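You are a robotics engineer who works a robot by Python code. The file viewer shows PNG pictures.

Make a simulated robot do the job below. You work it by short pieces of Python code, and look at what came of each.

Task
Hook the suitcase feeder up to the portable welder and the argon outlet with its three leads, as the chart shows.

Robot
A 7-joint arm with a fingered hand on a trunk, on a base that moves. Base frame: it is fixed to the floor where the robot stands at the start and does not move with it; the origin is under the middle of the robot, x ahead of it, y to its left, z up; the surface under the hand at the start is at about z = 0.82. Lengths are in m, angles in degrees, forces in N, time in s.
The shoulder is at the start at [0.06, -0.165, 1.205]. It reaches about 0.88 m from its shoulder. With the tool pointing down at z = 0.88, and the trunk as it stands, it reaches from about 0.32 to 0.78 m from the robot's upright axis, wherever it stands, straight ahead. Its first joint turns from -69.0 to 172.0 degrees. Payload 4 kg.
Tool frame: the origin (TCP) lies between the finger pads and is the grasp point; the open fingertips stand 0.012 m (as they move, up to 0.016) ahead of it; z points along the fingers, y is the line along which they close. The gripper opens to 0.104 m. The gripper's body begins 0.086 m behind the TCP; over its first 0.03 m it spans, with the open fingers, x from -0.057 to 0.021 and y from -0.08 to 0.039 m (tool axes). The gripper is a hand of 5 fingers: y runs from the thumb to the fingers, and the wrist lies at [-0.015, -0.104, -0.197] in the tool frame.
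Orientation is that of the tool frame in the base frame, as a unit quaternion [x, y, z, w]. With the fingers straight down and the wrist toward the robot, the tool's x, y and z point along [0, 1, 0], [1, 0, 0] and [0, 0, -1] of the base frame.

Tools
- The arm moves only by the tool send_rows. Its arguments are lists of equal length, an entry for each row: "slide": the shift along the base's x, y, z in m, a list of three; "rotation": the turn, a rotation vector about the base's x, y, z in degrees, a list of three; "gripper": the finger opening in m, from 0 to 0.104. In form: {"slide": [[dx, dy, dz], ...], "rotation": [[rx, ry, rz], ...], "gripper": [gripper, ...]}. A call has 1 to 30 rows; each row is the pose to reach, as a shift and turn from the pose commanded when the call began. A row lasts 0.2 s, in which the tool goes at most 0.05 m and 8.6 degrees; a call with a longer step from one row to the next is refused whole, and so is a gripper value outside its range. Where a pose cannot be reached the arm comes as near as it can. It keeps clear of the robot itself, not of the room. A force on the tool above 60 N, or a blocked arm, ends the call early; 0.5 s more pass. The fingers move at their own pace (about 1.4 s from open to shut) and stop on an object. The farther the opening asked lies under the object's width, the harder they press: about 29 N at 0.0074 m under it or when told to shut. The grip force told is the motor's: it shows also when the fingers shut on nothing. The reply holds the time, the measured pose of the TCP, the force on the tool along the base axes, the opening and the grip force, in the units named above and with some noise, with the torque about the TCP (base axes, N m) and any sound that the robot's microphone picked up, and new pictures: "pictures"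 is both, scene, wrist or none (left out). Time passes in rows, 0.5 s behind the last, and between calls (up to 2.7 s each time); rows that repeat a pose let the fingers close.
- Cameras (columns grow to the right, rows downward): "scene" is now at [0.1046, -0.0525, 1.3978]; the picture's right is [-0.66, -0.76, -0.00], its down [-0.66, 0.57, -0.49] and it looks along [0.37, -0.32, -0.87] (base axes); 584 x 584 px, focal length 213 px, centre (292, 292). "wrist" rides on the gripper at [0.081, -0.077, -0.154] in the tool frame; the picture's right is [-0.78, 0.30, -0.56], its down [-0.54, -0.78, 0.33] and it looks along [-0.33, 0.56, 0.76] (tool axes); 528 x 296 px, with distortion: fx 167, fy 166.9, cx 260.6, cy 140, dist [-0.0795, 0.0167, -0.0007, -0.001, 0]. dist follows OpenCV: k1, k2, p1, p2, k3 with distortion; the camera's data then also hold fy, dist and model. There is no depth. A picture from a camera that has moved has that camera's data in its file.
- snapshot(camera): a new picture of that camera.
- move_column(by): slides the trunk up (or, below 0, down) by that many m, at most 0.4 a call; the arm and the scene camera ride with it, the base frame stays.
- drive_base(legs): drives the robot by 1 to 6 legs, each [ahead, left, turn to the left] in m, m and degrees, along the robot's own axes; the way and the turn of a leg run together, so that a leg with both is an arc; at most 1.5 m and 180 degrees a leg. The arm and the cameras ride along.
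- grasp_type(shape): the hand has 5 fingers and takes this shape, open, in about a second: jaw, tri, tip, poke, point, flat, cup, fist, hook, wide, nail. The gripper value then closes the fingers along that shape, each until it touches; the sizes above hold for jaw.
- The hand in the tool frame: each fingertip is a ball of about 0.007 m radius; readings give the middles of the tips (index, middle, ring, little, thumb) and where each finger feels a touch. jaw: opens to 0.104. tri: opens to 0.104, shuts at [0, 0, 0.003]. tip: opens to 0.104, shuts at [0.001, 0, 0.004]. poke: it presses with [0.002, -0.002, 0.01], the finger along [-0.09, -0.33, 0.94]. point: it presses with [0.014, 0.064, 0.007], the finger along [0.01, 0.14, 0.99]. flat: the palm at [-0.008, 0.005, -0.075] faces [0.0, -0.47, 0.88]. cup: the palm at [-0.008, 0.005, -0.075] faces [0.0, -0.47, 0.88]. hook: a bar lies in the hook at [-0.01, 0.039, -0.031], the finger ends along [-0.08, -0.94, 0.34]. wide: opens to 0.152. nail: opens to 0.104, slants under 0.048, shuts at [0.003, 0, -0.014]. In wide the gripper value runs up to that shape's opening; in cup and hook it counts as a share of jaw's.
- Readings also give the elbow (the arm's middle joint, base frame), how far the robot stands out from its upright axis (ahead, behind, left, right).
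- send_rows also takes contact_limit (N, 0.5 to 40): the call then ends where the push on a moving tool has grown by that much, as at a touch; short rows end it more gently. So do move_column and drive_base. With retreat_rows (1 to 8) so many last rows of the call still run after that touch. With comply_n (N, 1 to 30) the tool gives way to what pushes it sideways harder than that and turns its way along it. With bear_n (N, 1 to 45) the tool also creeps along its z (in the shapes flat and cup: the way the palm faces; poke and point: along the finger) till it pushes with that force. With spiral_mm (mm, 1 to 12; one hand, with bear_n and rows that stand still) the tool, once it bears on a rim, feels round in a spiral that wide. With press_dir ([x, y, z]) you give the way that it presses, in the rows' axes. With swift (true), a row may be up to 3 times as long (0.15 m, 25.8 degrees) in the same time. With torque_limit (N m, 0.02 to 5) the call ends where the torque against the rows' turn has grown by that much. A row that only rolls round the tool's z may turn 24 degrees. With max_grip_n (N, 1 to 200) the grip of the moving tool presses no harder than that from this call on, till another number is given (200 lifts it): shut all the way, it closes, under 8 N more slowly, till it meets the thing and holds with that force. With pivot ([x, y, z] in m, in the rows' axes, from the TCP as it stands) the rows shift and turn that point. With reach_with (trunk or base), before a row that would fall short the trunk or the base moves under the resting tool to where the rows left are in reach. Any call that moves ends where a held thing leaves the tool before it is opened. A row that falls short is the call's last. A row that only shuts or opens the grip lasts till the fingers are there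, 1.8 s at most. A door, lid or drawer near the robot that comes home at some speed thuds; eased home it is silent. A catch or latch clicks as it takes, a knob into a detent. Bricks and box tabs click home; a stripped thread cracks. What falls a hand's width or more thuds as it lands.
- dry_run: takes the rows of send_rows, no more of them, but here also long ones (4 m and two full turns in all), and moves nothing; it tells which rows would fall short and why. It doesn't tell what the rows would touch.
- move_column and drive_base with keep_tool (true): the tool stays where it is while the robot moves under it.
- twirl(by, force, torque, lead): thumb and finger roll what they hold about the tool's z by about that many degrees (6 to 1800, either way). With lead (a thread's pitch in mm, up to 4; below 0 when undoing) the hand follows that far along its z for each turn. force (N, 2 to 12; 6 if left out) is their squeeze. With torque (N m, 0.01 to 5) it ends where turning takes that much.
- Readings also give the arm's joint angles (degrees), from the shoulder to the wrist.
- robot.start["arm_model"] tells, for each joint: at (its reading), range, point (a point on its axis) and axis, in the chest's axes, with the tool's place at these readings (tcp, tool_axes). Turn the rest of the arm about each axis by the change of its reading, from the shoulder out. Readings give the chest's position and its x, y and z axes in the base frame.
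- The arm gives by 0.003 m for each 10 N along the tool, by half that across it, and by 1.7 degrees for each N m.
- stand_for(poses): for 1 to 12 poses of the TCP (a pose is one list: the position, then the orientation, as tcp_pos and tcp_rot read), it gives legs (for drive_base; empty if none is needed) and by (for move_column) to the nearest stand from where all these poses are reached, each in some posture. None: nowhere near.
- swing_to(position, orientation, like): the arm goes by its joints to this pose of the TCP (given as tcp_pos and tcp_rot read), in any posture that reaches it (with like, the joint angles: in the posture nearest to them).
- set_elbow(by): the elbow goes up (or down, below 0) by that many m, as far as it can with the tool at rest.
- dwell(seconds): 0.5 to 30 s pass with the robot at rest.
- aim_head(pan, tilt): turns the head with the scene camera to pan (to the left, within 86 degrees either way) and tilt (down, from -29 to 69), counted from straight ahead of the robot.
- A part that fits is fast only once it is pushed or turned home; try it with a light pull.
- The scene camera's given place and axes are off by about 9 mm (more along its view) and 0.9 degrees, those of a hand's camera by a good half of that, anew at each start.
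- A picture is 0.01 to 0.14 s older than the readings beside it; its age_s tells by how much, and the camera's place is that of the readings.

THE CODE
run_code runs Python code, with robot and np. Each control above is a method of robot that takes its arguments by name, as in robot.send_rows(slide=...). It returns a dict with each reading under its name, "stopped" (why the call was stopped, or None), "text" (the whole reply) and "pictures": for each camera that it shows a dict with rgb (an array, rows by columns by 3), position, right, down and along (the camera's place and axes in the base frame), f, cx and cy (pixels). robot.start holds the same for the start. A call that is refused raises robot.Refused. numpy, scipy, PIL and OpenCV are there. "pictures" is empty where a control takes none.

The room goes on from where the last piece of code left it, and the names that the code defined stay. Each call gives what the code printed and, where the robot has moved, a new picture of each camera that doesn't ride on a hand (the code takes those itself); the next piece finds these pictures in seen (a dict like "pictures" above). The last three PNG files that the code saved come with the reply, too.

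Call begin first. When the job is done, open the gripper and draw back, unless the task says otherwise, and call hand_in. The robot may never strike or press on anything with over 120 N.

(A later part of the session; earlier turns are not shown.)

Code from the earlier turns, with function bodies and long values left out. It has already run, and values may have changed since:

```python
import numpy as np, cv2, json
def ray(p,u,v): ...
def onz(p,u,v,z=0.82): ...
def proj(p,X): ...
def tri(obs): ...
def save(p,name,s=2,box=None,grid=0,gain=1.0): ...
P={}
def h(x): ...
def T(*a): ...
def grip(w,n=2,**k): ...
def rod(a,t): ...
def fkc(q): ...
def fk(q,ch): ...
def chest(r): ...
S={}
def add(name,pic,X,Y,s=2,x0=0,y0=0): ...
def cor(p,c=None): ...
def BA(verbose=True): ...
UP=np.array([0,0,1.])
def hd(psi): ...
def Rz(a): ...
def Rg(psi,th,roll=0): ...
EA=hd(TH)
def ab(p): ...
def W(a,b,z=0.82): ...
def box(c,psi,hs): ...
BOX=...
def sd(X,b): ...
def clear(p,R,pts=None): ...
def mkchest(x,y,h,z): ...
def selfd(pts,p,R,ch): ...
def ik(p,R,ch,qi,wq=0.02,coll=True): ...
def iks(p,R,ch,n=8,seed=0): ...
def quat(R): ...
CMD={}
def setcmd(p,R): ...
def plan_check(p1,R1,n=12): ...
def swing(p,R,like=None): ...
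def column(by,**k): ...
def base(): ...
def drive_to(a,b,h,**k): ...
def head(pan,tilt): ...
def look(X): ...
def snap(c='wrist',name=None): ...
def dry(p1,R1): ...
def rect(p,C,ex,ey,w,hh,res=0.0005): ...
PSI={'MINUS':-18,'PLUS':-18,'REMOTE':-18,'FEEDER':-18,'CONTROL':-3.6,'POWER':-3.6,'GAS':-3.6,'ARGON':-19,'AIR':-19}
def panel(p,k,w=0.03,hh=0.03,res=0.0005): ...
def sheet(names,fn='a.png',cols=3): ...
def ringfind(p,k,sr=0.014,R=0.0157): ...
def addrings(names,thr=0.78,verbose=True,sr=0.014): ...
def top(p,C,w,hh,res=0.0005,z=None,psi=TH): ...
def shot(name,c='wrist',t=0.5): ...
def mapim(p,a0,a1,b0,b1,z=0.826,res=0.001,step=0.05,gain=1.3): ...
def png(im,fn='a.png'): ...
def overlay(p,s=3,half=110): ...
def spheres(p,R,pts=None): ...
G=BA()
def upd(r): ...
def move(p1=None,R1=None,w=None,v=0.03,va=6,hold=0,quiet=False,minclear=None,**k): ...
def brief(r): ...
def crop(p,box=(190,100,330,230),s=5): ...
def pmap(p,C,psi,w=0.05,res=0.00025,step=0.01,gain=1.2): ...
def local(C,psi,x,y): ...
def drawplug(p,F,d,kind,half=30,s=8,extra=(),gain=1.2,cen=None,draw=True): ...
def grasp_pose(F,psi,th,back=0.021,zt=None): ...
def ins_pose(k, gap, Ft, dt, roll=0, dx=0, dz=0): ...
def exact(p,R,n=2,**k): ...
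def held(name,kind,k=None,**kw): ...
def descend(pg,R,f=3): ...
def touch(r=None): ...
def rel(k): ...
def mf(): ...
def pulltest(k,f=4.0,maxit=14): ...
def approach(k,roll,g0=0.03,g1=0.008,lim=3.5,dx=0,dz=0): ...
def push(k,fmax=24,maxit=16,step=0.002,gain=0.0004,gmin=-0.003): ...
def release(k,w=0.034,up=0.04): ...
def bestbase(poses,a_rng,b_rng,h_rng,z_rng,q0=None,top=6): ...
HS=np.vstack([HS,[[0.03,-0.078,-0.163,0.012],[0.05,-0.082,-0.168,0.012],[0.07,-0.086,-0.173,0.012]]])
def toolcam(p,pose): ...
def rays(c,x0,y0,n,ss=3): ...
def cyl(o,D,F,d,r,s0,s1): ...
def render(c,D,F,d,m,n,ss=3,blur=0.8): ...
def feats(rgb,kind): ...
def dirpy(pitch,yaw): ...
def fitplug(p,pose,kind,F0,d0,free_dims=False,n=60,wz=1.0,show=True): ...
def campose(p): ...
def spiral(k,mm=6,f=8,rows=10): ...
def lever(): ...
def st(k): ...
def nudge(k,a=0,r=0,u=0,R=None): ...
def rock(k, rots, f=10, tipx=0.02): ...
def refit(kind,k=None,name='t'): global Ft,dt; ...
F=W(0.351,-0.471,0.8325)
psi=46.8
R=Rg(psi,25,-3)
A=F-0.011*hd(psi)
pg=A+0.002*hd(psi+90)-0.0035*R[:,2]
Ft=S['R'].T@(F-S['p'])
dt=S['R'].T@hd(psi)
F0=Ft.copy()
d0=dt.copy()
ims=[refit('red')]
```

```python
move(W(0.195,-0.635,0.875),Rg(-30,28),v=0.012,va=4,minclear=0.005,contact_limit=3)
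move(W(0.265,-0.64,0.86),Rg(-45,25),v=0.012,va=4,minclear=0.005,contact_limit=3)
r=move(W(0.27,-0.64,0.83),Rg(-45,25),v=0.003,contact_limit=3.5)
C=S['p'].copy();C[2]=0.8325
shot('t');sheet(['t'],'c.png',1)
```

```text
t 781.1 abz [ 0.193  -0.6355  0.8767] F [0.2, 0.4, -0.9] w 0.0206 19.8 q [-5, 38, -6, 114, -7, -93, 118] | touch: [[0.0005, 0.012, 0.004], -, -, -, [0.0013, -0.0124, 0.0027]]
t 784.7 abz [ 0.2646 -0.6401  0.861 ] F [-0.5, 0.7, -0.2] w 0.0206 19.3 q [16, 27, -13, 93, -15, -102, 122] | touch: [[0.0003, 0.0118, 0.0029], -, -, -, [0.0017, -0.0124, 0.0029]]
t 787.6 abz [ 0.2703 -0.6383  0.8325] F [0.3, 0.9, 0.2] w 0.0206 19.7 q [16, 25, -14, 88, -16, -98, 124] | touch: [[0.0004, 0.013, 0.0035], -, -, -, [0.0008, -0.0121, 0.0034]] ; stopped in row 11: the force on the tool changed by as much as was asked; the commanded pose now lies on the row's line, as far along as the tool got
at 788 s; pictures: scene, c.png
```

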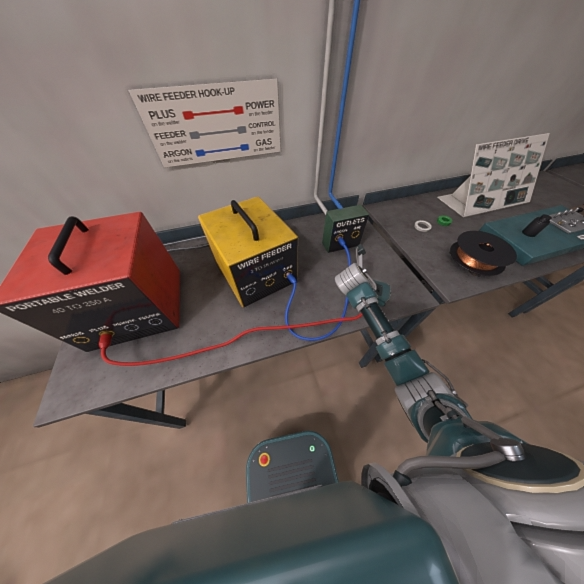

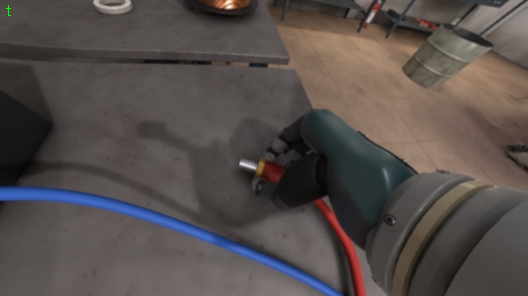

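```python
move(w=0.04,hold=3)
move(S['p']+0.05*UP,v=0.015,quiet=True)
r=upd(robot.grasp_type(shape='tri'));move(w=0.042,hold=1,quiet=True)
move(S['p']-0.015*UP-0.015*hd(-45),Rg(-45,32),quiet=True)
shot('t');png(pmap(P['t'],C,-45));sheet(['t'],'b.png',1)
```

```text
t 790.1 abz [ 0.2702 -0.6384  0.8324] F [-0.2, 1.5, -0.4] w 0.0418 0.0 q [16, 26, -14, 88, -16, -98, 124] | mean force: [0.02, 0.2, 0.23]
at 796 s; pictures: scene, a.png, b.png
```

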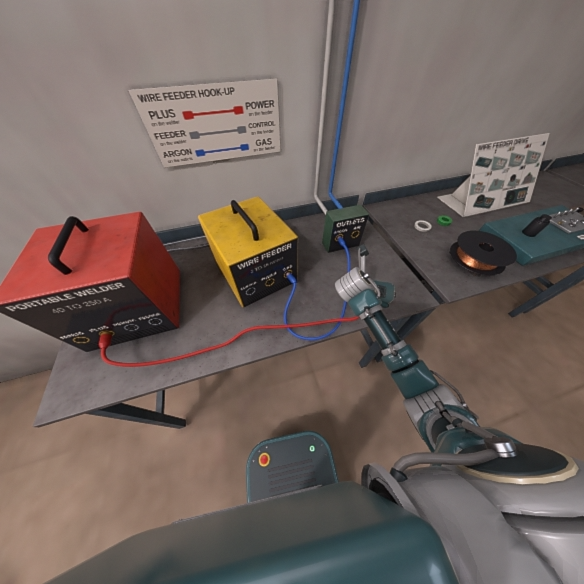

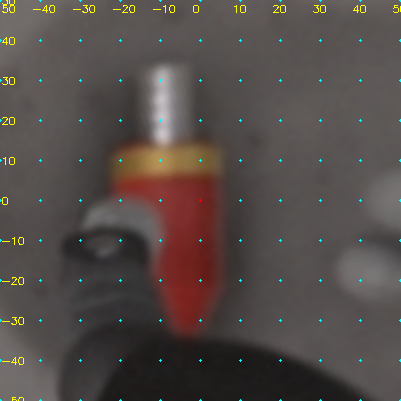

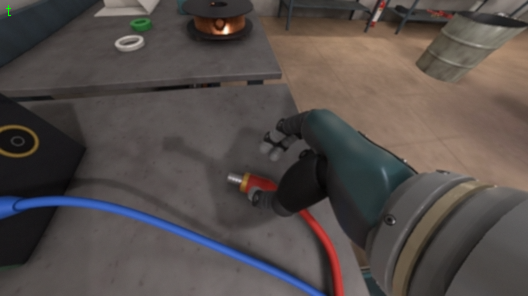

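```python
F=local(C,-45,-8.3,13);psi=-45
R=Rg(psi,32,-5);A=F-0.021*hd(psi);zt=0.8362;pg=A-R[:,2]*((zt-A[2])/-R[2,2])
move(pg+0.025*UP,R,w=0.042,minclear=0.008,quiet=True)
descend(pg,R)
move(w=0.010,hold=4,max_grip_n=22)
Ft=S['R'].T@(F-S['p']);dt=S['R'].T@hd(psi);print(Ft,dt)
F0=Ft.copy();d0=dt.copy();F0[1]=-0.002;d0[1]=0
ims=[refit('red')]
move(S['p']+0.03*UP-0.01*EA,v=0.008,quiet=True)
ims.append(refit('red'));png(np.hstack(ims));print(touch(),S['r']['width'])
```

```text
t 800.4 abz [ 0.264  -0.6261  0.835 ] F [-0.2, -0.5, 1.2] w 0.0407 0.0 q [13, 24, -17, 91, -25, -96, 130] | touch: [-, -, -, -, [-0.0045, -0.0306, 0.0125]] ; stopped in row 6: the force on the tool changed by as much as was asked; the commanded pose now lies on the row's line, as far along as the tool got
t 802.2 abz [ 0.2644 -0.6256  0.8345] F [-0.1, 0.1, 0.2] w 0.021 15.4 q [13, 24, -17, 91, -25, -96, 130] | mean force: [-0.34, -0.35, 1.17] ; touch: [[0.0082, 0.013, 0.0044], [-0.0075, 0.0127, 0.0018], -, -, [0.0005, -0.0106, 0.0035]]
[0.0192 0.0004 0.0144] [0.8473 0.0022 0.5311]
x [-3.1  0.5  0.2  0.6  0.3] cost 20.6 F [ 0.0164 -0.0014  0.0131] d [0.842  0.0045 0.5394] tip [ 0.0349 -0.0013  0.025 ]
x [-3.5  0.9  0.1  3.2  0.8] cost 19.4 F [ 0.0156 -0.0009  0.0135] d [0.8159 0.0137 0.578 ] tip [ 0.0335 -0.0006  0.0262]
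['touch: [[0.0079, 0.0129, 0.004], [-0.008, 0.0132, 0.0016], -, -, [-0.0008, -0.0111, 0.0031]]'] 0.0198
at 804 s; pictures: scene, a.png
```

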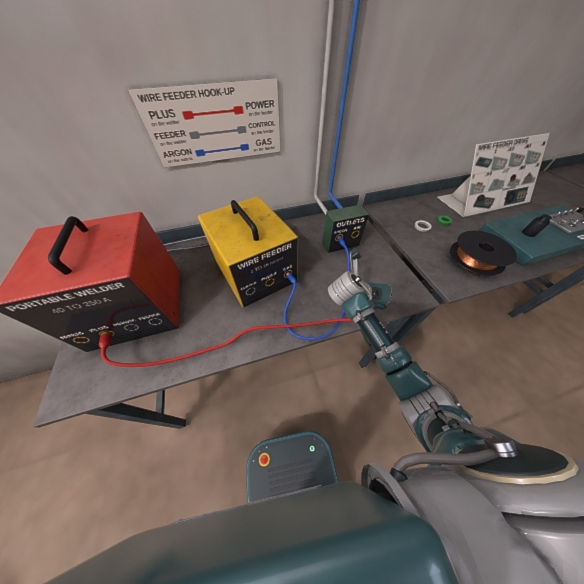

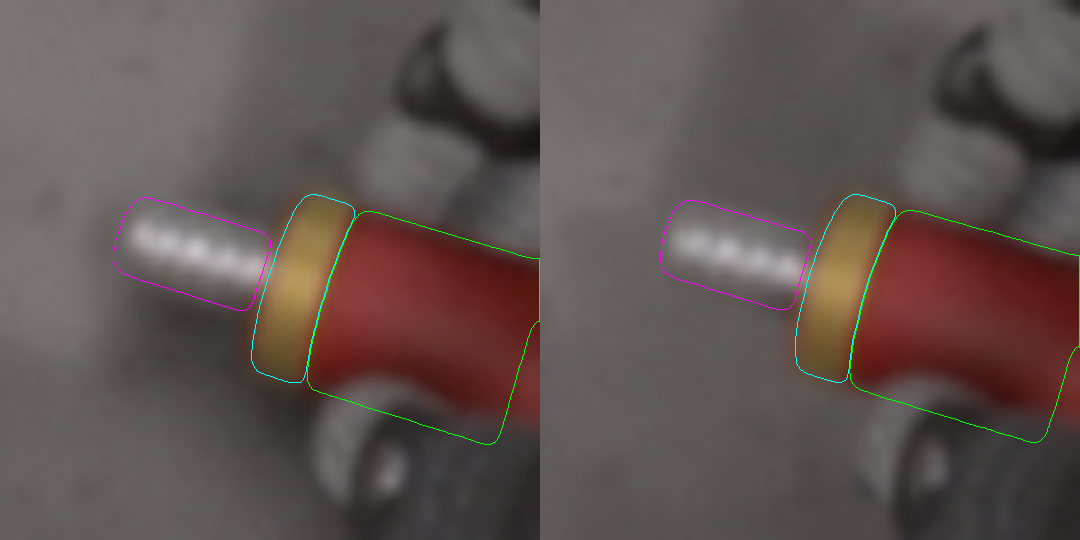

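```python
F0=np.array([0.016,-0.0015,0.013]);d0=dirpy(33,0)
move(W(0.18,-0.56,0.98),Rg(-20,36),v=0.015,va=4,minclear=0.005,quiet=True)
drive_to(-0.3,-0.2,-28,keep_tool=True)
drive_to(-0.3,0.03,-28)
ims=[refit('red')];P['t2']=look(W(0.25,-0.2));print(touch(),S['r']['wrist_force'])
png(np.hstack(ims));save(P['t2'],'b.png',s=3,box=(130,170,450,420));sheet(['t'],'c.png',1)
```

```text
OFF by [ 0.0038 -0.0031  0.0001]
t 810.0 abz [ 0.1843 -0.5621  0.9802] F [0.2, 0.9, -1.7] w 0.0199 21.7 q [13, 32, -17, 122, -10, -100, 110] | touch: [[0.0079, 0.0127, 0.0032], [-0.0076, 0.0129, 0.002], -, -, [-0.0015, -0.0127, 0.0026]]
base [-0.2974 -0.1998] -28.1
t 812.1 abz [ 0.1767 -0.3394  0.9792] F [-0.1, 0.4, -0.5] w 0.0199 21.7 q [13, 32, -17, 122, -10, -100, 110] | touch: [[0.008, 0.0132, 0.0042], [-0.0079, 0.0123, 0.0023], -, -, [-0.0007, -0.0115, 0.0029]]
base [-0.3029  0.0175] -28.2
x [-0.5  0.4  0.4  2.1 -1.9] cost 27.3 F [ 0.0152 -0.0017  0.0136] d [ 0.818  -0.0323  0.5743] tip [ 0.0332 -0.0024  0.0263]
['touch: [[0.0064, 0.0135, 0.004], [-0.0065, 0.0135, 0.0021], -, -, [-0.0014, -0.0118, 0.0031]]'] [-0.4, -0.2, -0.9]
at 814 s; pictures: scene, a.png, b.png, c.png
```

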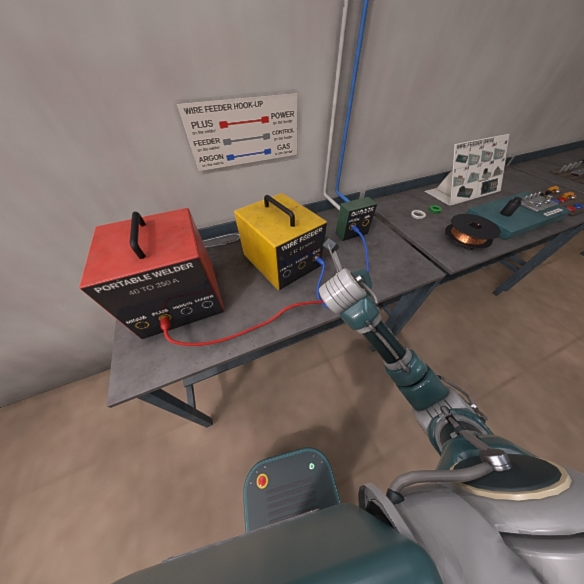

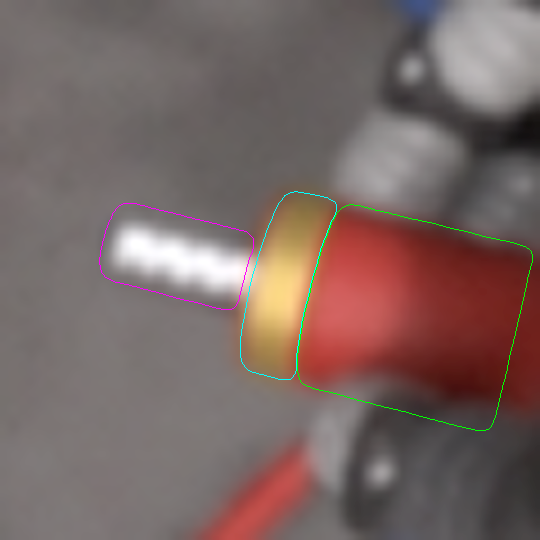

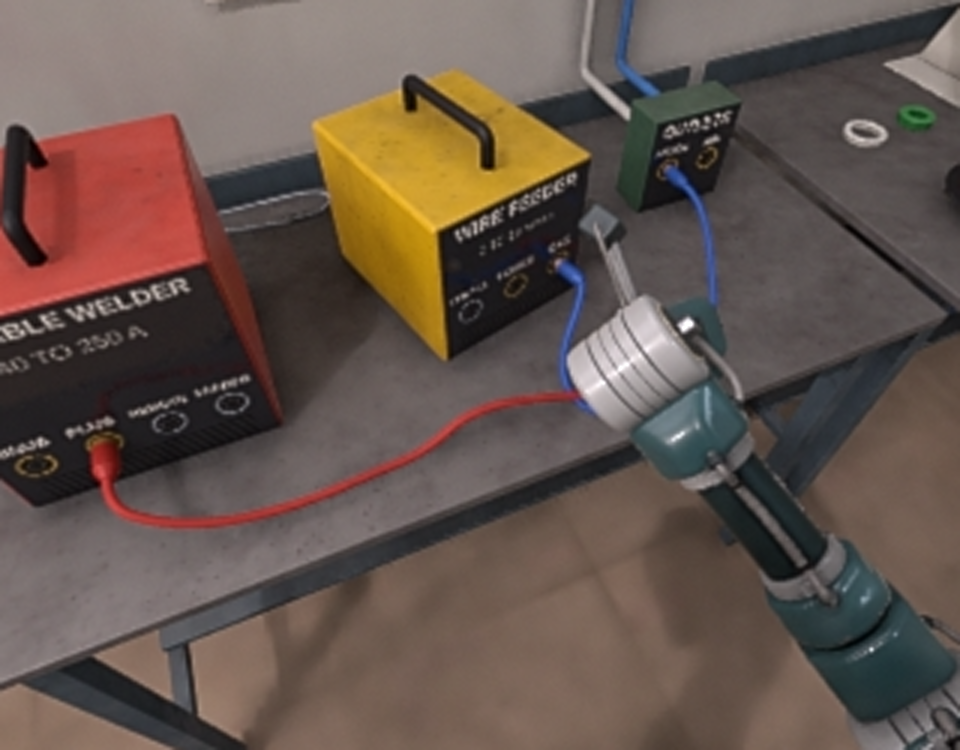

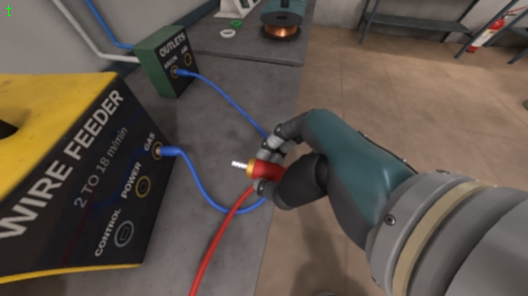

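```python
k='POWER'
move(W(0.17,-0.31,0.93),Rg(-8,36),v=0.012,va=4,minclear=0.005,quiet=True)
drive_to(-0.24,0.02,-30,keep_tool=True)
p,R=ins_pose(k,0.07,Ft,dt);move(p,R,v=0.012,va=4,minclear=0.008,contact_limit=5)
ims=[refit('red',k)];P['t2']=look(W(0.25,-0.2));sheet(['t'],'c.png',1);print(touch())
png(np.hstack(ims));save(P['t2'],'b.png',s=3,box=(130,170,450,420))
```

```text
t 817.5 abz [ 0.1711 -0.309   0.9314] F [-0.6, 0.4, -0.6] w 0.0201 21.9 q [-6, 38, -15, 131, -8, -85, 111] | touch: [[0.0077, 0.0126, 0.0038], [-0.0072, 0.0129, 0.0017], -, -, [-0.0001, -0.011, 0.0037]]
base [-0.2393  0.0246] -29.5
t 822.9 abz [ 0.2884 -0.3175  0.8995] F [0.1, -0.2, 0.0] w 0.0196 21.9 q [13, 30, -22, 108, -7, -77, 105] | touch: [[0.0066, 0.013, 0.0039], [-0.0071, 0.0131, 0.0018], -, -, [-0.0003, -0.011, 0.003]]
x [ 0.4  0.4  0.2  1.5 -1.7] cost 85.4 F [ 0.0161 -0.0017  0.0139] d [ 0.824  -0.0295  0.5658] tip [ 0.0342 -0.0023  0.0263]
gap 68.8 right 0.1 up 1.6 yaw 0.0 pitch 0.6 | Fn -0.1 Fr 0.2 Fu -0.1 (array([195.471 , 153.3389]), 0.9473620653152466, np.float64(-0.0002088015675544702), np.float64(-0.0008639390319585827))
['touch: [[0.007, 0.0129, 0.0037], [-0.0073, 0.0123, 0.0013], -, -, [-0.0008, -0.0109, 0.0036]]']
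at 824 s; pictures: scene, c.png, a.png, b.png
```

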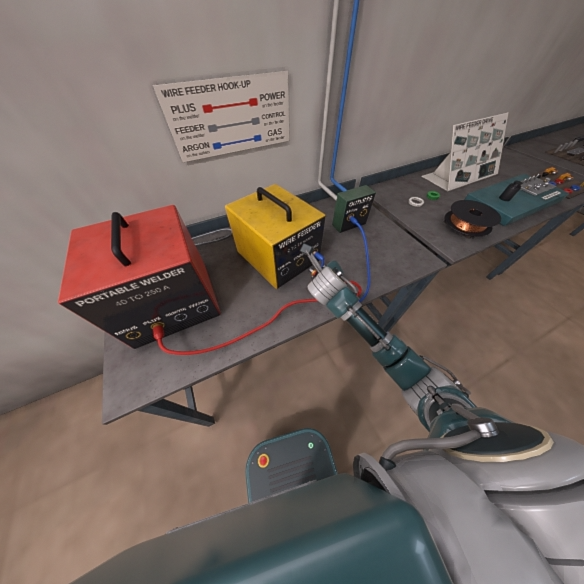

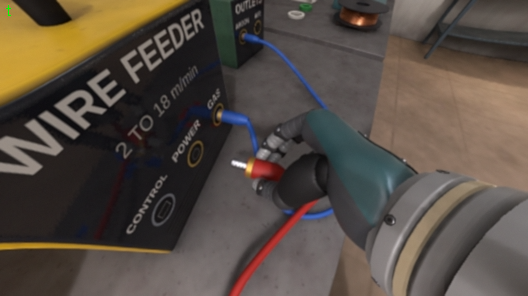

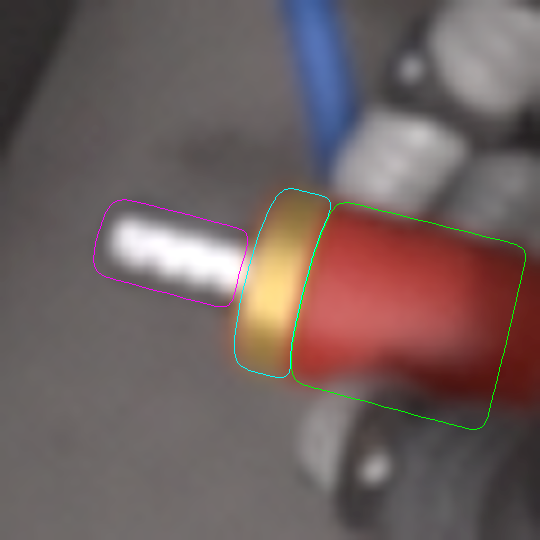

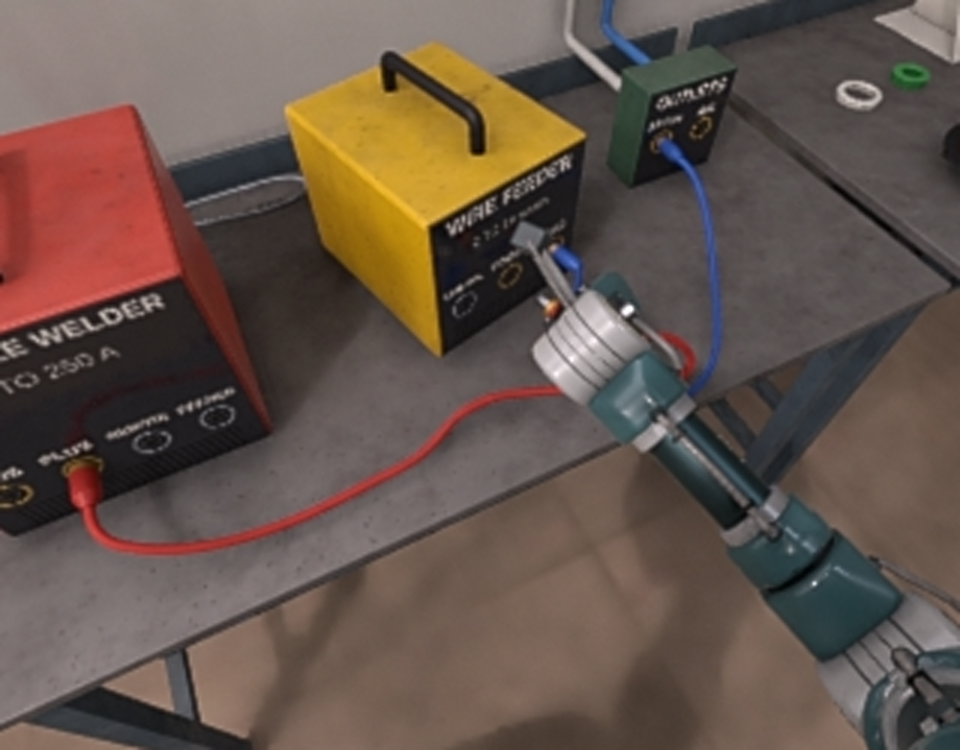

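```python
p,R=ins_pose(k,0.032,Ft,dt);move(p,R,v=0.008,contact_limit=5,quiet=True);exact(p,R)
ims=[refit('red',k)]
p,R=ins_pose(k,0.027,Ft,dt);exact(p,R,v=0.003);print(rel(k))
p,R=ins_pose(k,0.025,Ft,dt);move(p,R,v=0.002,hold=1,quiet=True);print(rel(k))
p,R=ins_pose(k,0.010,Ft,dt);r=move(p,R,v=0.0015,contact_limit=4);print(rel(k))
shot('t');ims.append(held('t','red',k,half=30,s=9));png(np.hstack(ims))
```

```text
x [ 0.5  0.5  0.1  1.9 -1.5] cost 31.9 F [ 0.0161 -0.0015  0.0139] d [ 0.8196 -0.0255  0.5723] tip [ 0.0341 -0.0021  0.0265]
gap 31.9 right -1.1 up 0.6 yaw -0.2 pitch -0.3 | Fn 0.2 Fr 0.7 Fu -0.3 (array([222.3419, 159.7222]), 0.8717093467712402, np.float64(-0.0019101940914988472), np.float64(0.002634789764881129))
gap 27.2 right -0.1 up 1.2 yaw 0.2 pitch 0.3 | Fn 0.8 Fr -0.6 Fu -0.5
gap 25.6 right 1.5 up -0.5 yaw 0.4 pitch -0.1 | Fn -0.3 Fr 0.1 Fu -0.3
t 834.4 abz [ 0.3427 -0.3026  0.8992] F [-3.1, -0.2, -1.1] w 0.0196 21.8 q [22, 24, -26, 97, -8, -76, 104] | touch: [[0.0069, 0.0134, 0.0043], [-0.0084, 0.0126, 0.002], -, -, [-0.0026, -0.0111, 0.0025]] ; stopped in row 11: the force on the tool changed by as much as was asked; the commanded pose now lies on the row's line, as far along as the tool got
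gap 12.8 right 0.3 up 1.2 yaw -0.2 pitch -0.2 | Fn -3.1 Fr 0.4 Fu -1.1
at 835 s; pictures: scene, a.png
```

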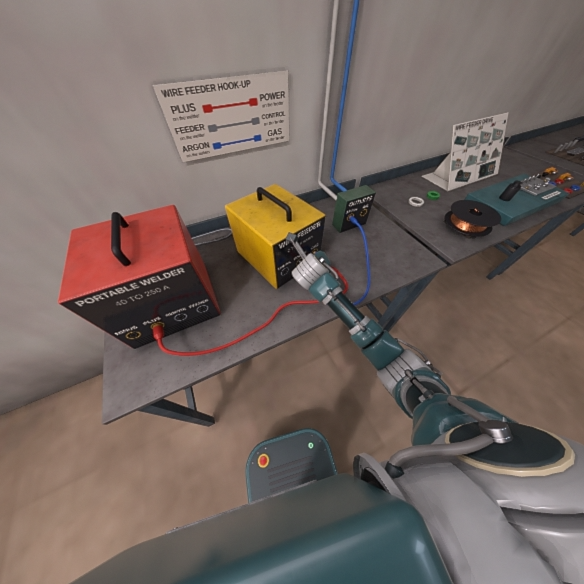

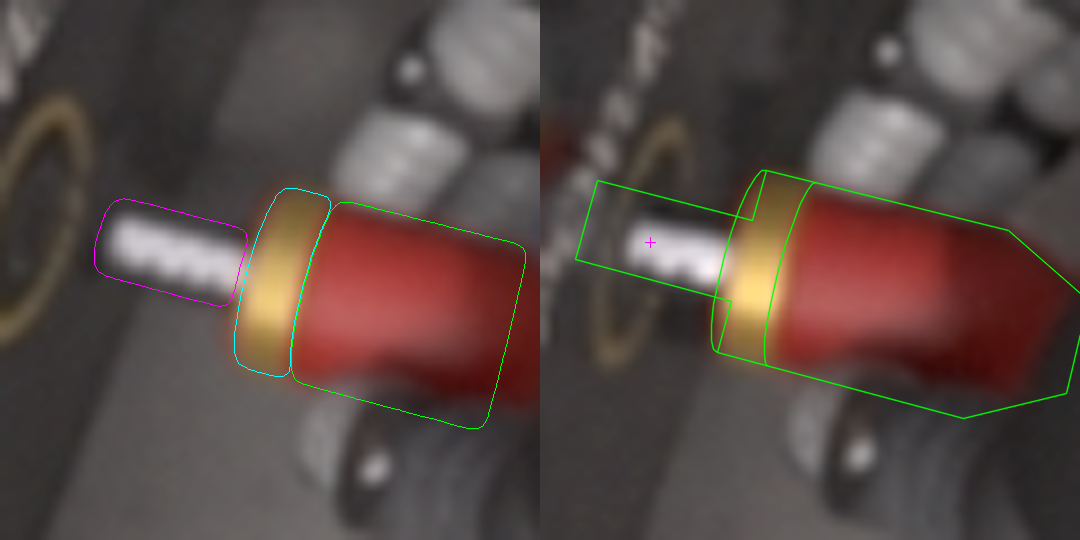

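```python
push(k,fmax=9,maxit=6)
move(w=0.008,hold=2,max_grip_n=27,quiet=True)
shot('t');ims=[held('t','red',k,half=30,s=9)]
push(k,fmax=22,maxit=8,gmin=-0.003)
shot('t');ims.append(held('t','red',k,half=30,s=9));png(np.hstack(ims));print(clear(S['p'],S['R']))
```

```text
gap 12.3 right 0.9 up -0.2 yaw -0.2 pitch -0.2  [-4.2  0.5 -0.6] w 0.0196 []
   gap 9.8 right -0.8 up -1.0 yaw -0.3 pitch -0.1  [-4.2  0.7 -0. ] w 0.0195 []
   gap 6.8 right 0.2 up -0.1 yaw -0.2 pitch -0.2  [-4.5 -0.2 -0.4] w 0.0195 []
   gap 6.4 right 1.0 up 0.3 yaw -0.1 pitch -0.3  [-5.7 -1.3 -0.7] w 0.0195 []
   gap 5.9 right 0.9 up 0.2 yaw -0.3 pitch -0.3  [-8.4 -1.   0.2] w 0.0194 []
   gap 5.8 right 1.8 up -0.9 yaw -0.5 pitch -0.4  [-11.9  -2.3  -0.1] w 0.0194 []
['touch: [[0.0072, 0.0121, 0.0035], [-0.008, 0.0137, 0.0017], -, -, [-0.0032, -0.0122, 0.0021]]']
   gap 3.5 right 0.1 up 0.4 yaw -0.5 pitch -0.4  [-12.2  -0.6   0.3] w 0.0184 []
   gap 2.2 right 0.7 up 0.8 yaw -0.5 pitch -0.6  [-15.1   0.1   0.1] w 0.0185 []
   gap -1.2 right 1.4 up 0.1 yaw -0.6 pitch -0.3  [-14.2   1.3   0.9] w 0.0184 []
   gap -2.1 right 0.3 up 1.1 yaw -0.5 pitch -0.3  [-12.3  -0.5   0.2] w 0.0184 ['heard: snap']
['touch: [[0.0059, 0.0119, 0.0044], [-0.0104, 0.0122, 0.0026], -, -, [-0.0027, -0.0117, 0.0034]]']
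(0.022, 'feeder', 10)
at 849 s; pictures: scene, a.png
```

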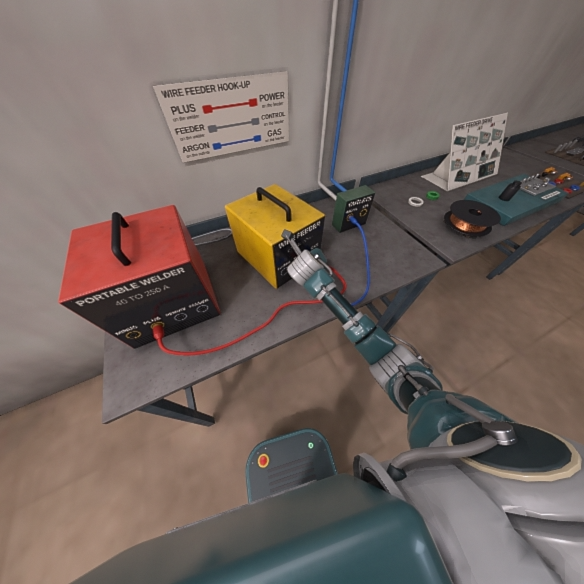

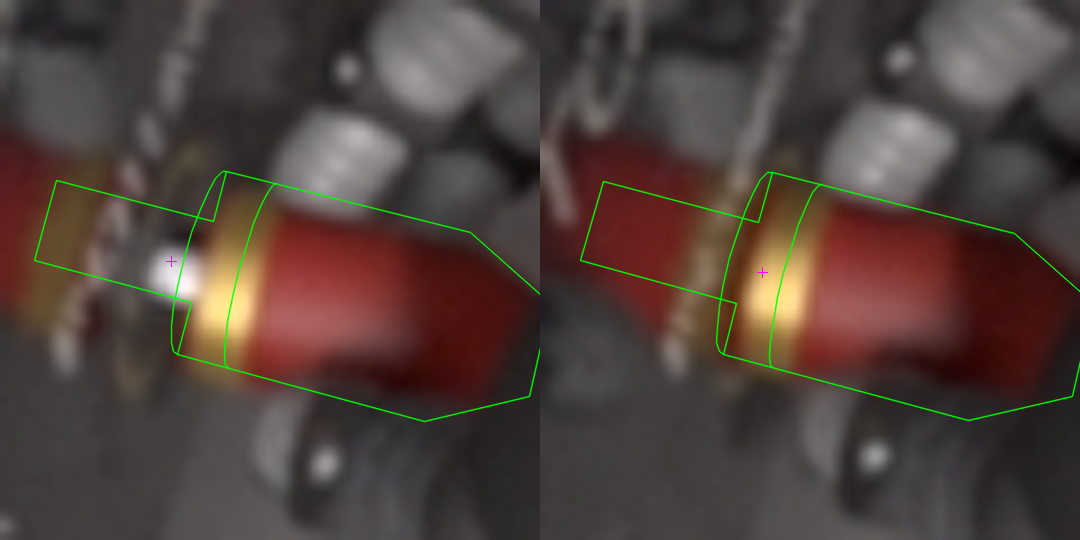

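```python
pulltest(k);release(k,w=0.04)
move(S['p']+0.06*UP-0.04*EA,minclear=0.005,quiet=True)
shot('t');n=hd(PSI[k]);png(drawplug(P['t'],G[k]-0.001*n,n,'red',s=10))
print(ringfind(P['t'],'CONTROL'))
move(W(0.3,-0.42,1.15),Rg(10,30),minclear=0.01,quiet=True)
column(0.1)
P['t2']=look(W(0.4,-0.1))
png(mapim(P['t2'],0.05,0.82,-0.8,0.35,res=0.001),'b.png');sheet(['t'],'c.png',1)
```

```text
gap -2.0 right 0.6 up 1.0 yaw -0.5 pitch -0.3 | Fn -10.8 Fr -0.3 Fu -0.3 [-11.9  -0.4   0.1]
   gap -1.9 right 0.5 up 1.1 yaw -0.6 pitch -0.3 | Fn -9.6 Fr 1.0 Fu -0.3 [-9.4  1.3 -0.4]
   gap -1.6 right 0.5 up 0.9 yaw -0.4 pitch -0.3 | Fn -6.5 Fr -0.2 Fu 1.3 [-7.4 -0.3  0.1]
   gap -1.9 right 0.5 up 1.0 yaw -0.3 pitch 0.0 | Fn -2.3 Fr 1.5 Fu 0.7 [-2.1  1.2 -0.2]
   gap -1.7 right 0.3 up 0.9 yaw -0.2 pitch 0.0 | Fn -2.0 Fr 1.8 Fu 1.5 [-1.1  1.5  1.1]
   gap -2.2 right -0.1 up 0.7 yaw -0.1 pitch 0.0 | Fn 1.7 Fr 1.0 Fu 1.9 [1.3 1.  1.4]
   gap 1.3 right -0.3 up -0.3 yaw -0.3 pitch -0.1 | Fn 4.8 Fr 0.2 Fu -0.9 [ 5.   0.4 -0.4]
gap 1.0 right 0.1 up -0.1 yaw -0.3 pitch -0.2 | Fn 1.5 Fr -0.6 Fu -1.0
t 858.6 abz [ 0.3553 -0.298   0.8981] F [0.2, -0.2, -0.3] w 0.0405 0.1 q [23, 23, -26, 94, -9, -76, 103] | mean force: [-0.06, 0.16, -0.4]
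t 860.9 abz [ 0.3212 -0.3076  0.9314] F [0.4, 0.7, 0.2] w 0.0405 0.1 q [20, 27, -23, 105, -6, -82, 102] | 
(array([193.9486, 216.0112]), 0.8930638432502747, np.float64(-0.0011459076553583109), np.float64(0.00016672985255718198))
at 868 s; pictures: scene, a.png, b.png, c.png
```

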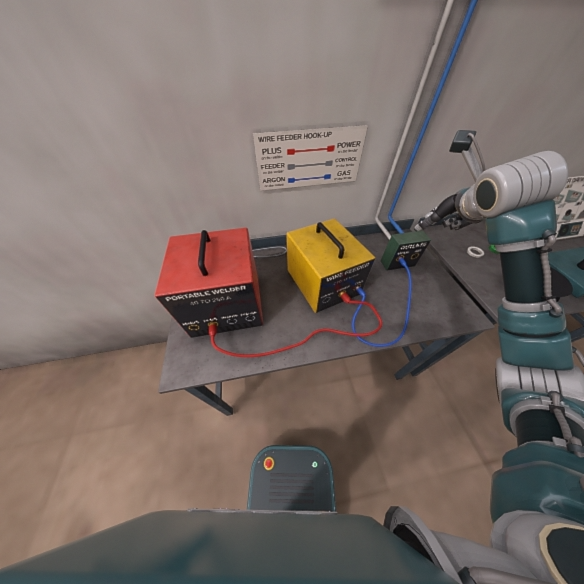

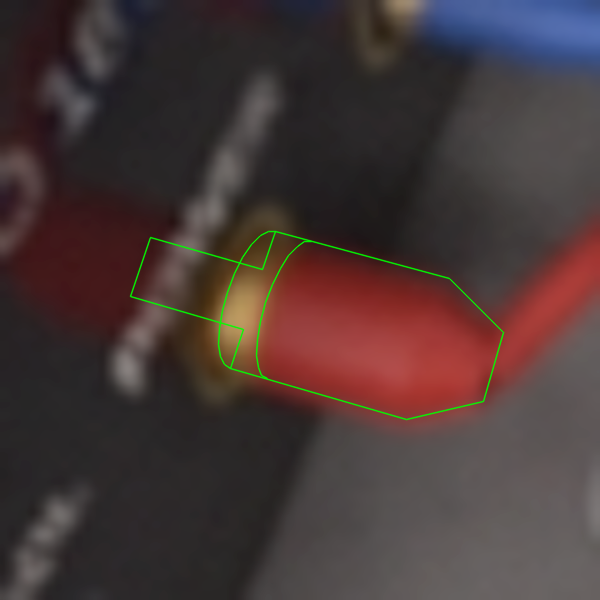

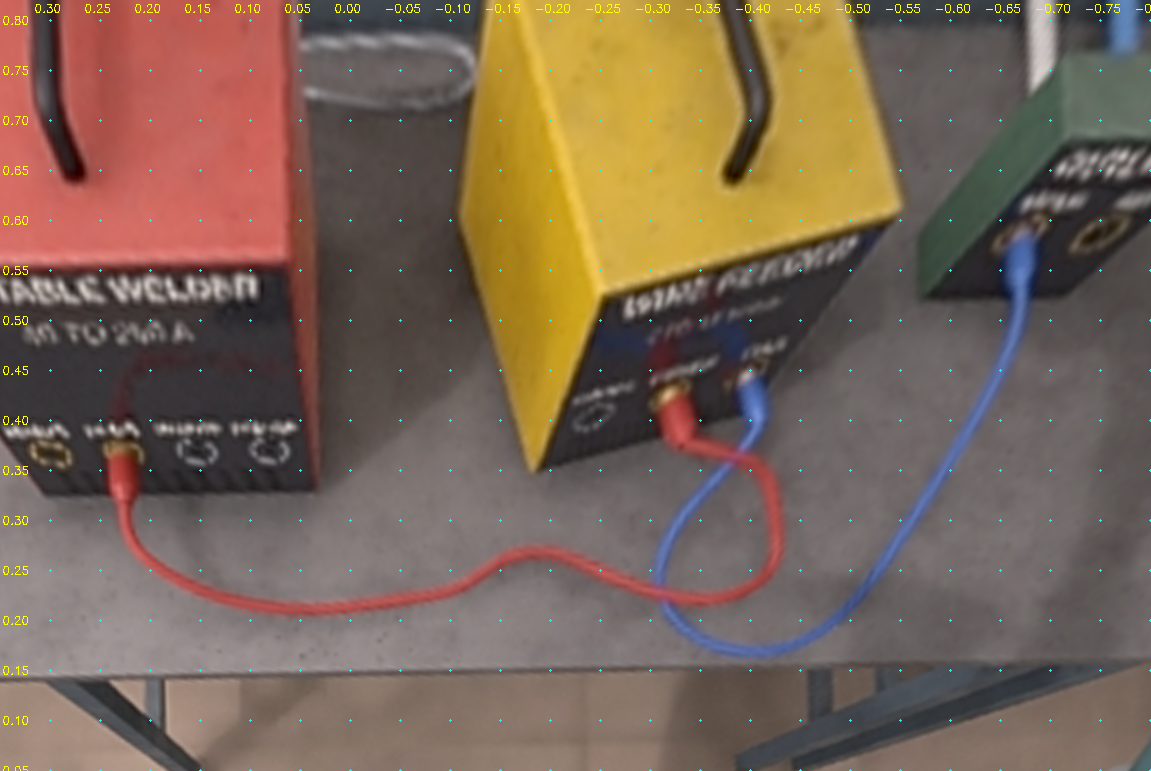

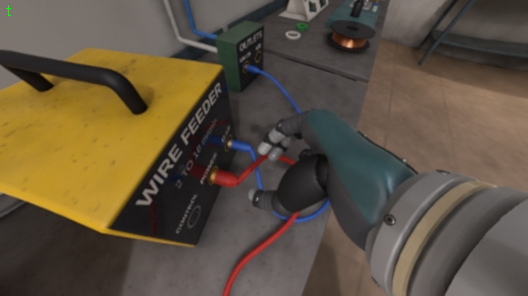

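```python
r=upd(robot.grasp_type(shape='point'));print(r['fingertips'],r['width']);CMD['w']=0.104
HS_tri=HS.copy()
HS_pt=np.vstack([np.delete(HS_tri,[10,11],0),[[0.012,0.045,-0.06,0.013],[0.013,0.055,-0.035,0.011],[0.0,-0.02,-0.035,0.013],[-0.012,0.025,-0.04,0.014],[-0.045,0.02,-0.045,0.014]]])
TIP=np.array([0.014,0.064,0.0])
def handclear(p,R,H,skip=()):
    X=p+H[:,:3]@R.T;return min((float((sd(X,b)-H[:,3]).min()),k_) for k_,b in BOX.items() if k_ not in skip)
path=[W(0.748,-0.085,0.8275),W(0.70,-0.06,0.8275),W(0.65,-0.045,0.8275),W(0.6,-0.04,0.8275),W(0.5,-0.05,0.8275),W(0.4,-0.06,0.8275)]
res=[]
for psi_ in range(-60,61,10):
  for th in range(0,61,10):
    for ro in range(10,61,5):
        R=Rg(psi_,th,ro);res.append((min(handclear(t-R@TIP,R,HS_pt)[0] for t in path),psi_,th,ro))
res.sort(reverse=True)
for c,psi_,th,ro in res[:12]:
    R=Rg(psi_,th,ro);print(round(c,3),psi_,th,ro,[ (round(a,3),b[:3]) for a,b in [handclear(t-R@TIP,R,HS_pt) for t in path]],ab(path[0]-R@TIP+R@HS[1,:3]))
p=look(S['p']);png(cv2.resize(p['rgb'][150:450,150:450],None,fx=3,fy=3))
```

```text
[[0.0144, 0.0658, -0.0006], [-0.0103, -0.0078, -0.0563], [-0.0251, -0.0111, -0.0575], [-0.0377, -0.0111, -0.0614], [0.0181, 0.0321, -0.0269]] 0.0
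0.01 -30 20 45 [(0.015, 'fee'), (0.016, 'fee'), (0.016, 'wel'), (0.01, 'wel'), (0.019, 'wel'), (0.024, 'tab')] [ 0.6541 -0.0719  1.0702]
0.009 -40 20 50 [(0.009, 'fee'), (0.013, 'fee'), (0.019, 'wel'), (0.013, 'fee'), (0.022, 'wel'), (0.022, 'tab')] [ 0.6503 -0.0756  1.0688]
0.006 -10 20 40 [(0.007, 'fee'), (0.006, 'fee'), (0.025, 'tab'), (0.022, 'wel'), (0.025, 'tab'), (0.025, 'tab')] [ 0.652  -0.0839  1.0697]
0.005 -20 20 40 [(0.013, 'wal'), (0.02, 'fee'), (0.011, 'wel'), (0.005, 'wel'), (0.014, 'wel'), (0.025, 'tab')] [ 0.6537 -0.0673  1.0697]
0.004 20 10 35 [(0.006, 'wal'), (0.004, 'fee'), (0.009, 'fee'), (0.015, 'wel'), (0.019, 'wel'), (0.028, 'wel')] [ 0.6808 -0.1018  1.0787]
0.004 -50 10 50 [(0.007, 'wal'), (0.013, 'fee'), (0.023, 'tab'), (0.004, 'fee'), (0.011, 'fee'), (0.023, 'tab')] [ 0.6753 -0.0842  1.0777]
0.003 0 20 35 [(0.003, 'fee'), (0.008, 'fee'), (0.024, 'wel'), (0.019, 'wel'), (0.026, 'tab'), (0.026, 'tab')] [ 0.6464 -0.0807  1.0674]
0.003 10 10 30 [(0.008, 'wal'), (0.021, 'fee'), (0.015, 'wel'), (0.003, 'wel'), (0.005, 'wel'), (0.014, 'wel')] [ 0.6684 -0.0708  1.0752]
0.002 -20 20 45 [(0.006, 'fee'), (0.002, 'fee'), (0.024, 'tab'), (0.024, 'tab'), (0.024, 'tab'), (0.024, 'tab')] [ 0.6533 -0.0884  1.0702]
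0.002 -50 20 55 [(0.002, 'fee'), (0.011, 'fee'), (0.006, 'fee'), (0.002, 'fee'), (0.016, 'fee'), (0.021, 'tab')] [ 0.6426 -0.0767  1.0656]
0.001 -10 20 35 [(0.015, 'fee'), (0.023, 'wel'), (0.007, 'wel'), (0.001, 'wel'), (0.01, 'wel'), (0.024, 'wel')] [ 0.6487 -0.0631  1.0674]
-0.0 0 50 35 [(-0.0, 'fee'), (0.003, 'tab'), (0.003, 'tab'), (0.003, 'tab'), (0.003, 'tab'), (0.003, 'tab')] [ 0.5624 -0.0667  1.0094]
at 871 s; pictures: scene, a.png
```

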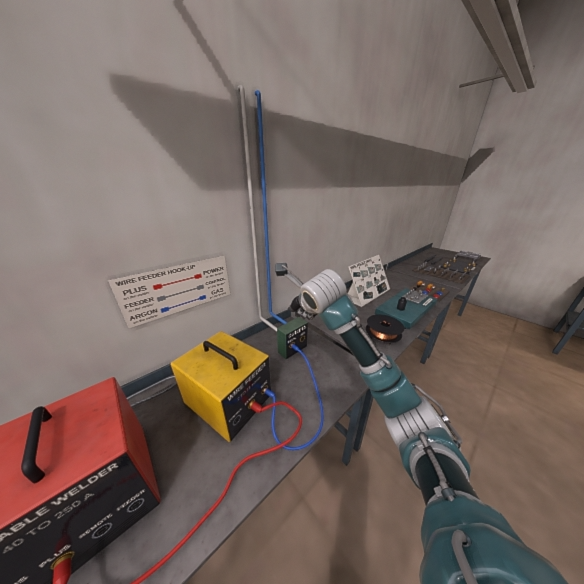

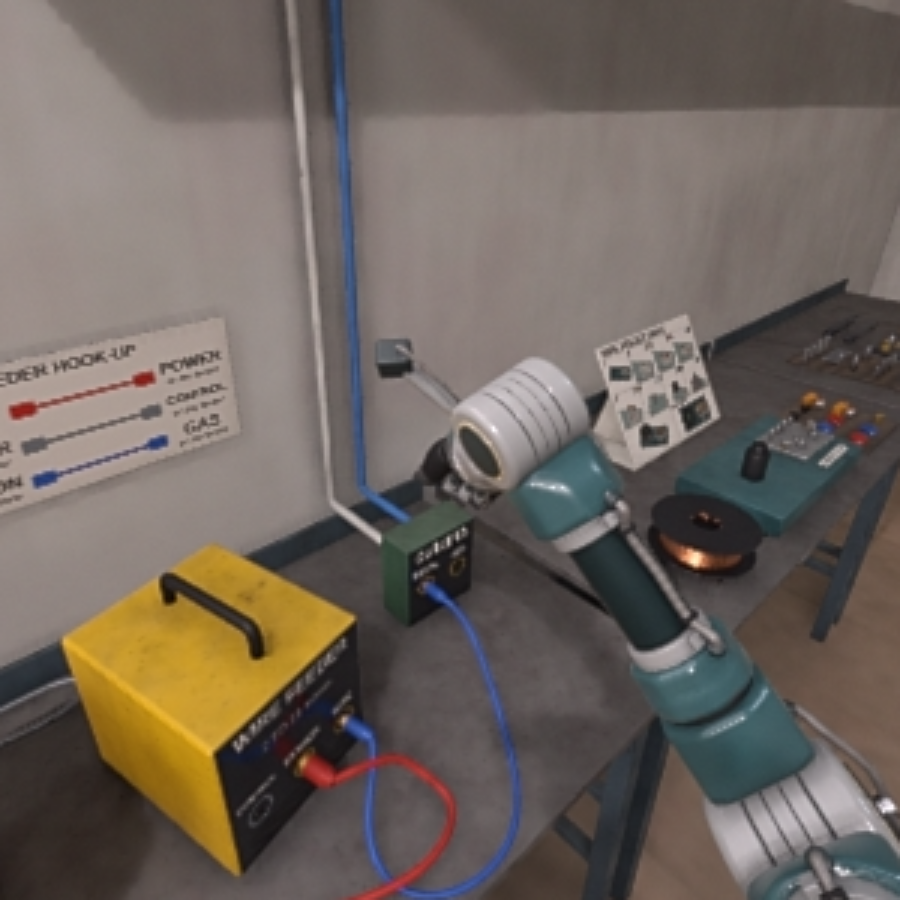

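```python
HS_pt[-3]=[0.016,0.02,-0.04,0.013]
def bestpath(R,alist=(0.745,0.71,0.67,0.63,0.59,0.54,0.48,0.42,0.36,0.32)):
    out=[]
    for a in alist:
        bs=np.arange(-0.11,0.0,0.004) if a<0.73 else np.arange(-0.095,-0.03,0.004)
        cs=[min(handclear(W(a,b,0.8275)-R@TIP,R,HS_pt,skip=('table',))[0],0.035)-0.02*abs(b+0.07) for b in bs];i=int(np.argmax(cs));out.append((a,round(bs[i],3),round(cs[i],3)))
    return out
for o in [(-10,20,35),(-10,25,38),(0,25,33),(-20,25,40),(0,30,33),(-10,30,36)]:
    bp=bestpath(Rg(*o));print(o,min(c for _,_,c in bp),[(float(b),float(c)) for _,b,c in bp])
```

```text
(-10, 20, 35) 0.019 [(-0.071, 0.02), (-0.062, 0.021), (-0.062, 0.024), (-0.058, 0.019), (-0.062, 0.023), (-0.07, 0.029), (-0.078, 0.035), (-0.078, 0.035), (-0.07, 0.035), (-0.07, 0.035)]
(-10, 25, 38) 0.02 [(-0.047, 0.025), (-0.05, 0.021), (-0.054, 0.025), (-0.05, 0.02), (-0.058, 0.026), (-0.066, 0.031), (-0.07, 0.035), (-0.07, 0.035), (-0.07, 0.035), (-0.07, 0.035)]
(0, 25, 33) 0.021 [(-0.047, 0.023), (-0.05, 0.022), (-0.054, 0.025), (-0.05, 0.021), (-0.058, 0.026), (-0.062, 0.032), (-0.07, 0.035), (-0.07, 0.035), (-0.07, 0.035), (-0.07, 0.035)]
(-20, 25, 40) 0.017 [(-0.059, 0.028), (-0.062, 0.022), (-0.066, 0.024), (-0.058, 0.017), (-0.066, 0.022), (-0.07, 0.028), (-0.078, 0.035), (-0.078, 0.035), (-0.07, 0.035), (-0.07, 0.035)]
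(0, 30, 33) 0.019 [(-0.047, 0.019), (-0.054, 0.021), (-0.054, 0.025), (-0.054, 0.021), (-0.058, 0.027), (-0.066, 0.032), (-0.07, 0.035), (-0.07, 0.035), (-0.07, 0.035), (-0.07, 0.035)]
(-10, 30, 36) 0.016 [(-0.059, 0.021), (-0.062, 0.022), (-0.066, 0.022), (-0.058, 0.016), (-0.066, 0.022), (-0.074, 0.028), (-0.082, 0.035), (-0.07, 0.035), (-0.07, 0.035), (-0.07, 0.035)]
at 871 s; pictures: none, as the robot has not moved
```

```python
HS=HS_pt
Rd=Rg(0,25,33)
tp=[W(0.745,-0.05,0.8275),W(0.59,-0.052,0.8275),W(0.36,-0.07,0.8275)]
o=bestbase([(t-Rd@TIP,Rd) for t in tp[:2]]+[(tp[0]+0.2*UP-Rd@TIP,Rd)],[-0.01],[-0.1,0.0,0.1,0.2,0.3],[-19,5],[1.22,1.32],top=8)
```

```text
(-0.01, 0.3, 5, 1.22, 40, np.float64(0.038), [[49, 74, -65, 64, 82, -52, 100], [74, 99, -105, 101, 73, -41, 121], [95, 81, -90, 71, 84, -75, 100]])
(-0.01, 0.3, 5, 1.32, 41, np.float64(0.03), [[57, 65, -92, 49, 100, -36, 92], [35, 87, -82, 90, 65, -26, 131], [61, 80, -66, 71, 82, -64, 101]])
(-0.01, 0.3, -19, 1.22, 32, np.float64(0.031), [[84, 37, -115, 46, 105, -45, 93], [82, 66, -107, 93, 72, -48, 121], [95, 44, -92, 56, 88, -73, 98]])
(-0.01, 0.2, -19, 1.32, 22, np.float64(0.041), [[66, 26, -91, 39, 79, -46, 103], [81, 47, -124, 88, 58, -37, 150], [92, 37, -106, 63, 89, -59, 114]])
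(-0.01, 0.2, 5, 1.32, 23, np.float64(0.032), [[23, 42, -8, 61, 39, -66, 97], [-13, 40, 12, 99, 34, -72, 107], [31, 52, -4, 80, 44, -92, 103]])
(-0.01, 0.2, 5, 1.22, 24, np.float64(0.029), [[24, 40, 6, 74, 32, -84, 94], [-9, 39, 22, 110, 36, -91, 104], [59, 70, -41, 81, 67, -88, 112]])
(-0.01, 0.1, -19, 1.32, 15, np.float64(0.034), [[72, 17, -110, 41, 85, -42, 119], [72, 39, -111, 90, 51, -50, 157], [87, 29, -95, 65, 77, -66, 125]])
(-0.01, 0.1, 5, 1.32, 14, np.float64(0.033), [[72, 53, -111, 65, 76, -38, 136], [38, 70, -75, 102, 42, -53, 158], [63, 64, -63, 84, 65, -76, 128]])
at 871 s; pictures: none, as the robot has not moved
```

```python
c=cor(P['s4'])
for nm,(u,v),z in [('leg foot',(447,868),0.0),('leg top',(385,797),0.79),('right leg foot',(810,865),0.0),('base L',(490,1120),0.2),('base R',(680,1120),0.2),('base F',(585,986),0.2)]:
    print(nm,ab(onz(c,h(u),h(v),z)))
print('robot then',ab(np.array([-0.2932,0.0031])))
```

```text
leg foot [0.1965 0.348  0.    ]
leg top [0.1491 0.2633 0.79  ]
right leg foot [ 0.2132 -0.8195  0.    ]
base L [-0.2868  0.0961  0.2   ]
base R [-0.283  -0.2986  0.2   ]
base F [-0.0822 -0.0999  0.2   ]
robot then [-0.2782 -0.0925]
at 871 s; pictures: none, as the robot has not moved
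```

```python
poses=[(t-Rd@TIP,Rd) for t in tp[:2]]+[(tp[0]+0.2*UP-Rd@TIP,Rd)]
for q0_ in ([70,20,-100,45,80,-45,110],[25,30,0,60,30,-75,100]):
    o=bestbase(poses,[-0.01],[0.0,0.06],[-19,-10],[1.25,1.33],q0=q0_,top=5);print()
```

```text
(-0.01, 0.06, -19, 1.33, 12, np.float64(0.035), [[76, 8, -129, 37, 102, -37, 121], [69, 34, -108, 88, 49, -53, 160], [84, 24, -93, 63, 74, -67, 128]])
(-0.01, 0.06, -10, 1.33, 10, np.float64(0.032), [[79, 22, -129, 50, 94, -34, 131], [64, 46, -101, 93, 45, -54, 162], [81, 38, -88, 72, 70, -70, 131]])
(-0.01, 0.06, -19, 1.25, 8, np.float64(0.031), [[88, 14, -131, 53, 100, -40, 128], [86, 35, -119, 98, 58, -53, 164], [97, 25, -101, 65, 86, -69, 128]])
(-0.01, 0.0, -19, 1.33, 6, np.float64(0.032), [[74, 0, -129, 30, 103, -39, 123], [71, 25, -110, 85, 50, -55, 166], [85, 17, -95, 60, 74, -67, 133]])
(-0.01, 0.06, -10, 1.25, 5, np.float64(0.031), [[90, 27, -131, 63, 93, -39, 136], [86, 48, -118, 103, 55, -54, 167], [98, 39, -102, 74, 83, -70, 132]])

(-0.01, 0.06, -10, 1.33, 16, np.float64(0.032), [[40, 5, -2, 50, 3, -69, 94], [11, 10, -8, 93, 6, -83, 103], [48, 6, -3, 72, 4, -99, 94]])
(-0.01, 0.06, -19, 1.33, 12, np.float64(0.03), [[68, 12, -102, 37, 77, -45, 120], [69, 34, -108, 88, 49, -53, 160], [84, 24, -93, 63, 74, -67, 128]])
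(-0.01, 0.06, -19, 1.25, 8, np.float64(0.029), [[86, 15, -126, 53, 96, -42, 129], [86, 35, -119, 98, 58, -53, 164], [97, 25, -101, 65, 86, -69, 128]])
(-0.01, 0.06, -10, 1.25, 7, np.float64(0.029), [[41, 4, 0, 63, 1, -82, 92], [15, 11, -8, 103, 8, -97, 104], [55, 5, 0, 73, 1, -108, 92]])
(-0.01, 0.0, -19, 1.33, 6, np.float64(0.03), [[70, 3, -112, 30, 86, -44, 123], [71, 25, -110, 85, 50, -55, 166], [85, 17, -95, 60, 74, -67, 133]])
at 871 s; pictures: none, as the robot has not moved
```

```python
def nowclear():
    pts=fk(S['q'],chest(S['r']))[2];X,rr=spheres(S['p'],S['R'],pts);n=len(HS)
    f=lambda sl:min((round(float((sd(X[sl],b)-rr[sl]).min()),3),k_) for k_,b in BOX.items())
    return 'hand',f(slice(0,n)),'arm',f(slice(n,None)),'elbow',ab(S['r']['elbow'])
def tipto(t,R=None,**k):
    R=Rd if R is None else R
    return move(t-R@TIP,R,**k)
def tippos(): return ab(S['p']+S['R']@TIP)
drive_to(-0.24,0.02,-15)
print(ab(S['p']),S['r']['chest position'])
tipto(W(0.36,-0.07,1.15),minclear=0.02)
drive_to(-0.015,0.02,-15)
print(tippos(),nowclear(),S['r']['chest position'])
P['t2']=look(W(0.6,-0.05));shot('t');sheet(['t'],cols=1)
```

```text
t 872.2 abz [ 0.3903 -0.2725  1.2515] F [0.0, 0.2, -0.1] w 0.0 0.0 q [41, 44, -8, 106, 31, -96, 71] | 
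base [-0.237   0.0242] -15.7
[ 0.3903 -0.2725  1.2515] [-0.2193, 0.0949, 1.3681]
t 874.5 abz [ 0.3303 -0.0221  1.1829] F [0.3, 0.1, 0.1] w 0.0 0.0 q [52, 28, -37, 109, 43, -116, 134] | 
t 877.0 abz [ 0.5529 -0.0196  1.1805] F [0.3, 0.3, 0.0] w 0.0 0.0 q [52, 28, -37, 109, 43, -116, 134] | 
base [-0.0205  0.0179] -15.0
[ 0.5841 -0.0689  1.1507] ('hand', (0.129, 'welder'), 'arm', (0.071, 'fhandle'), 'elbow', array([ 0.3133, -0.267 ,  1.1966])) [-0.009, 0.021, 1.3686]
at 879 s; pictures: scene, a.png
```

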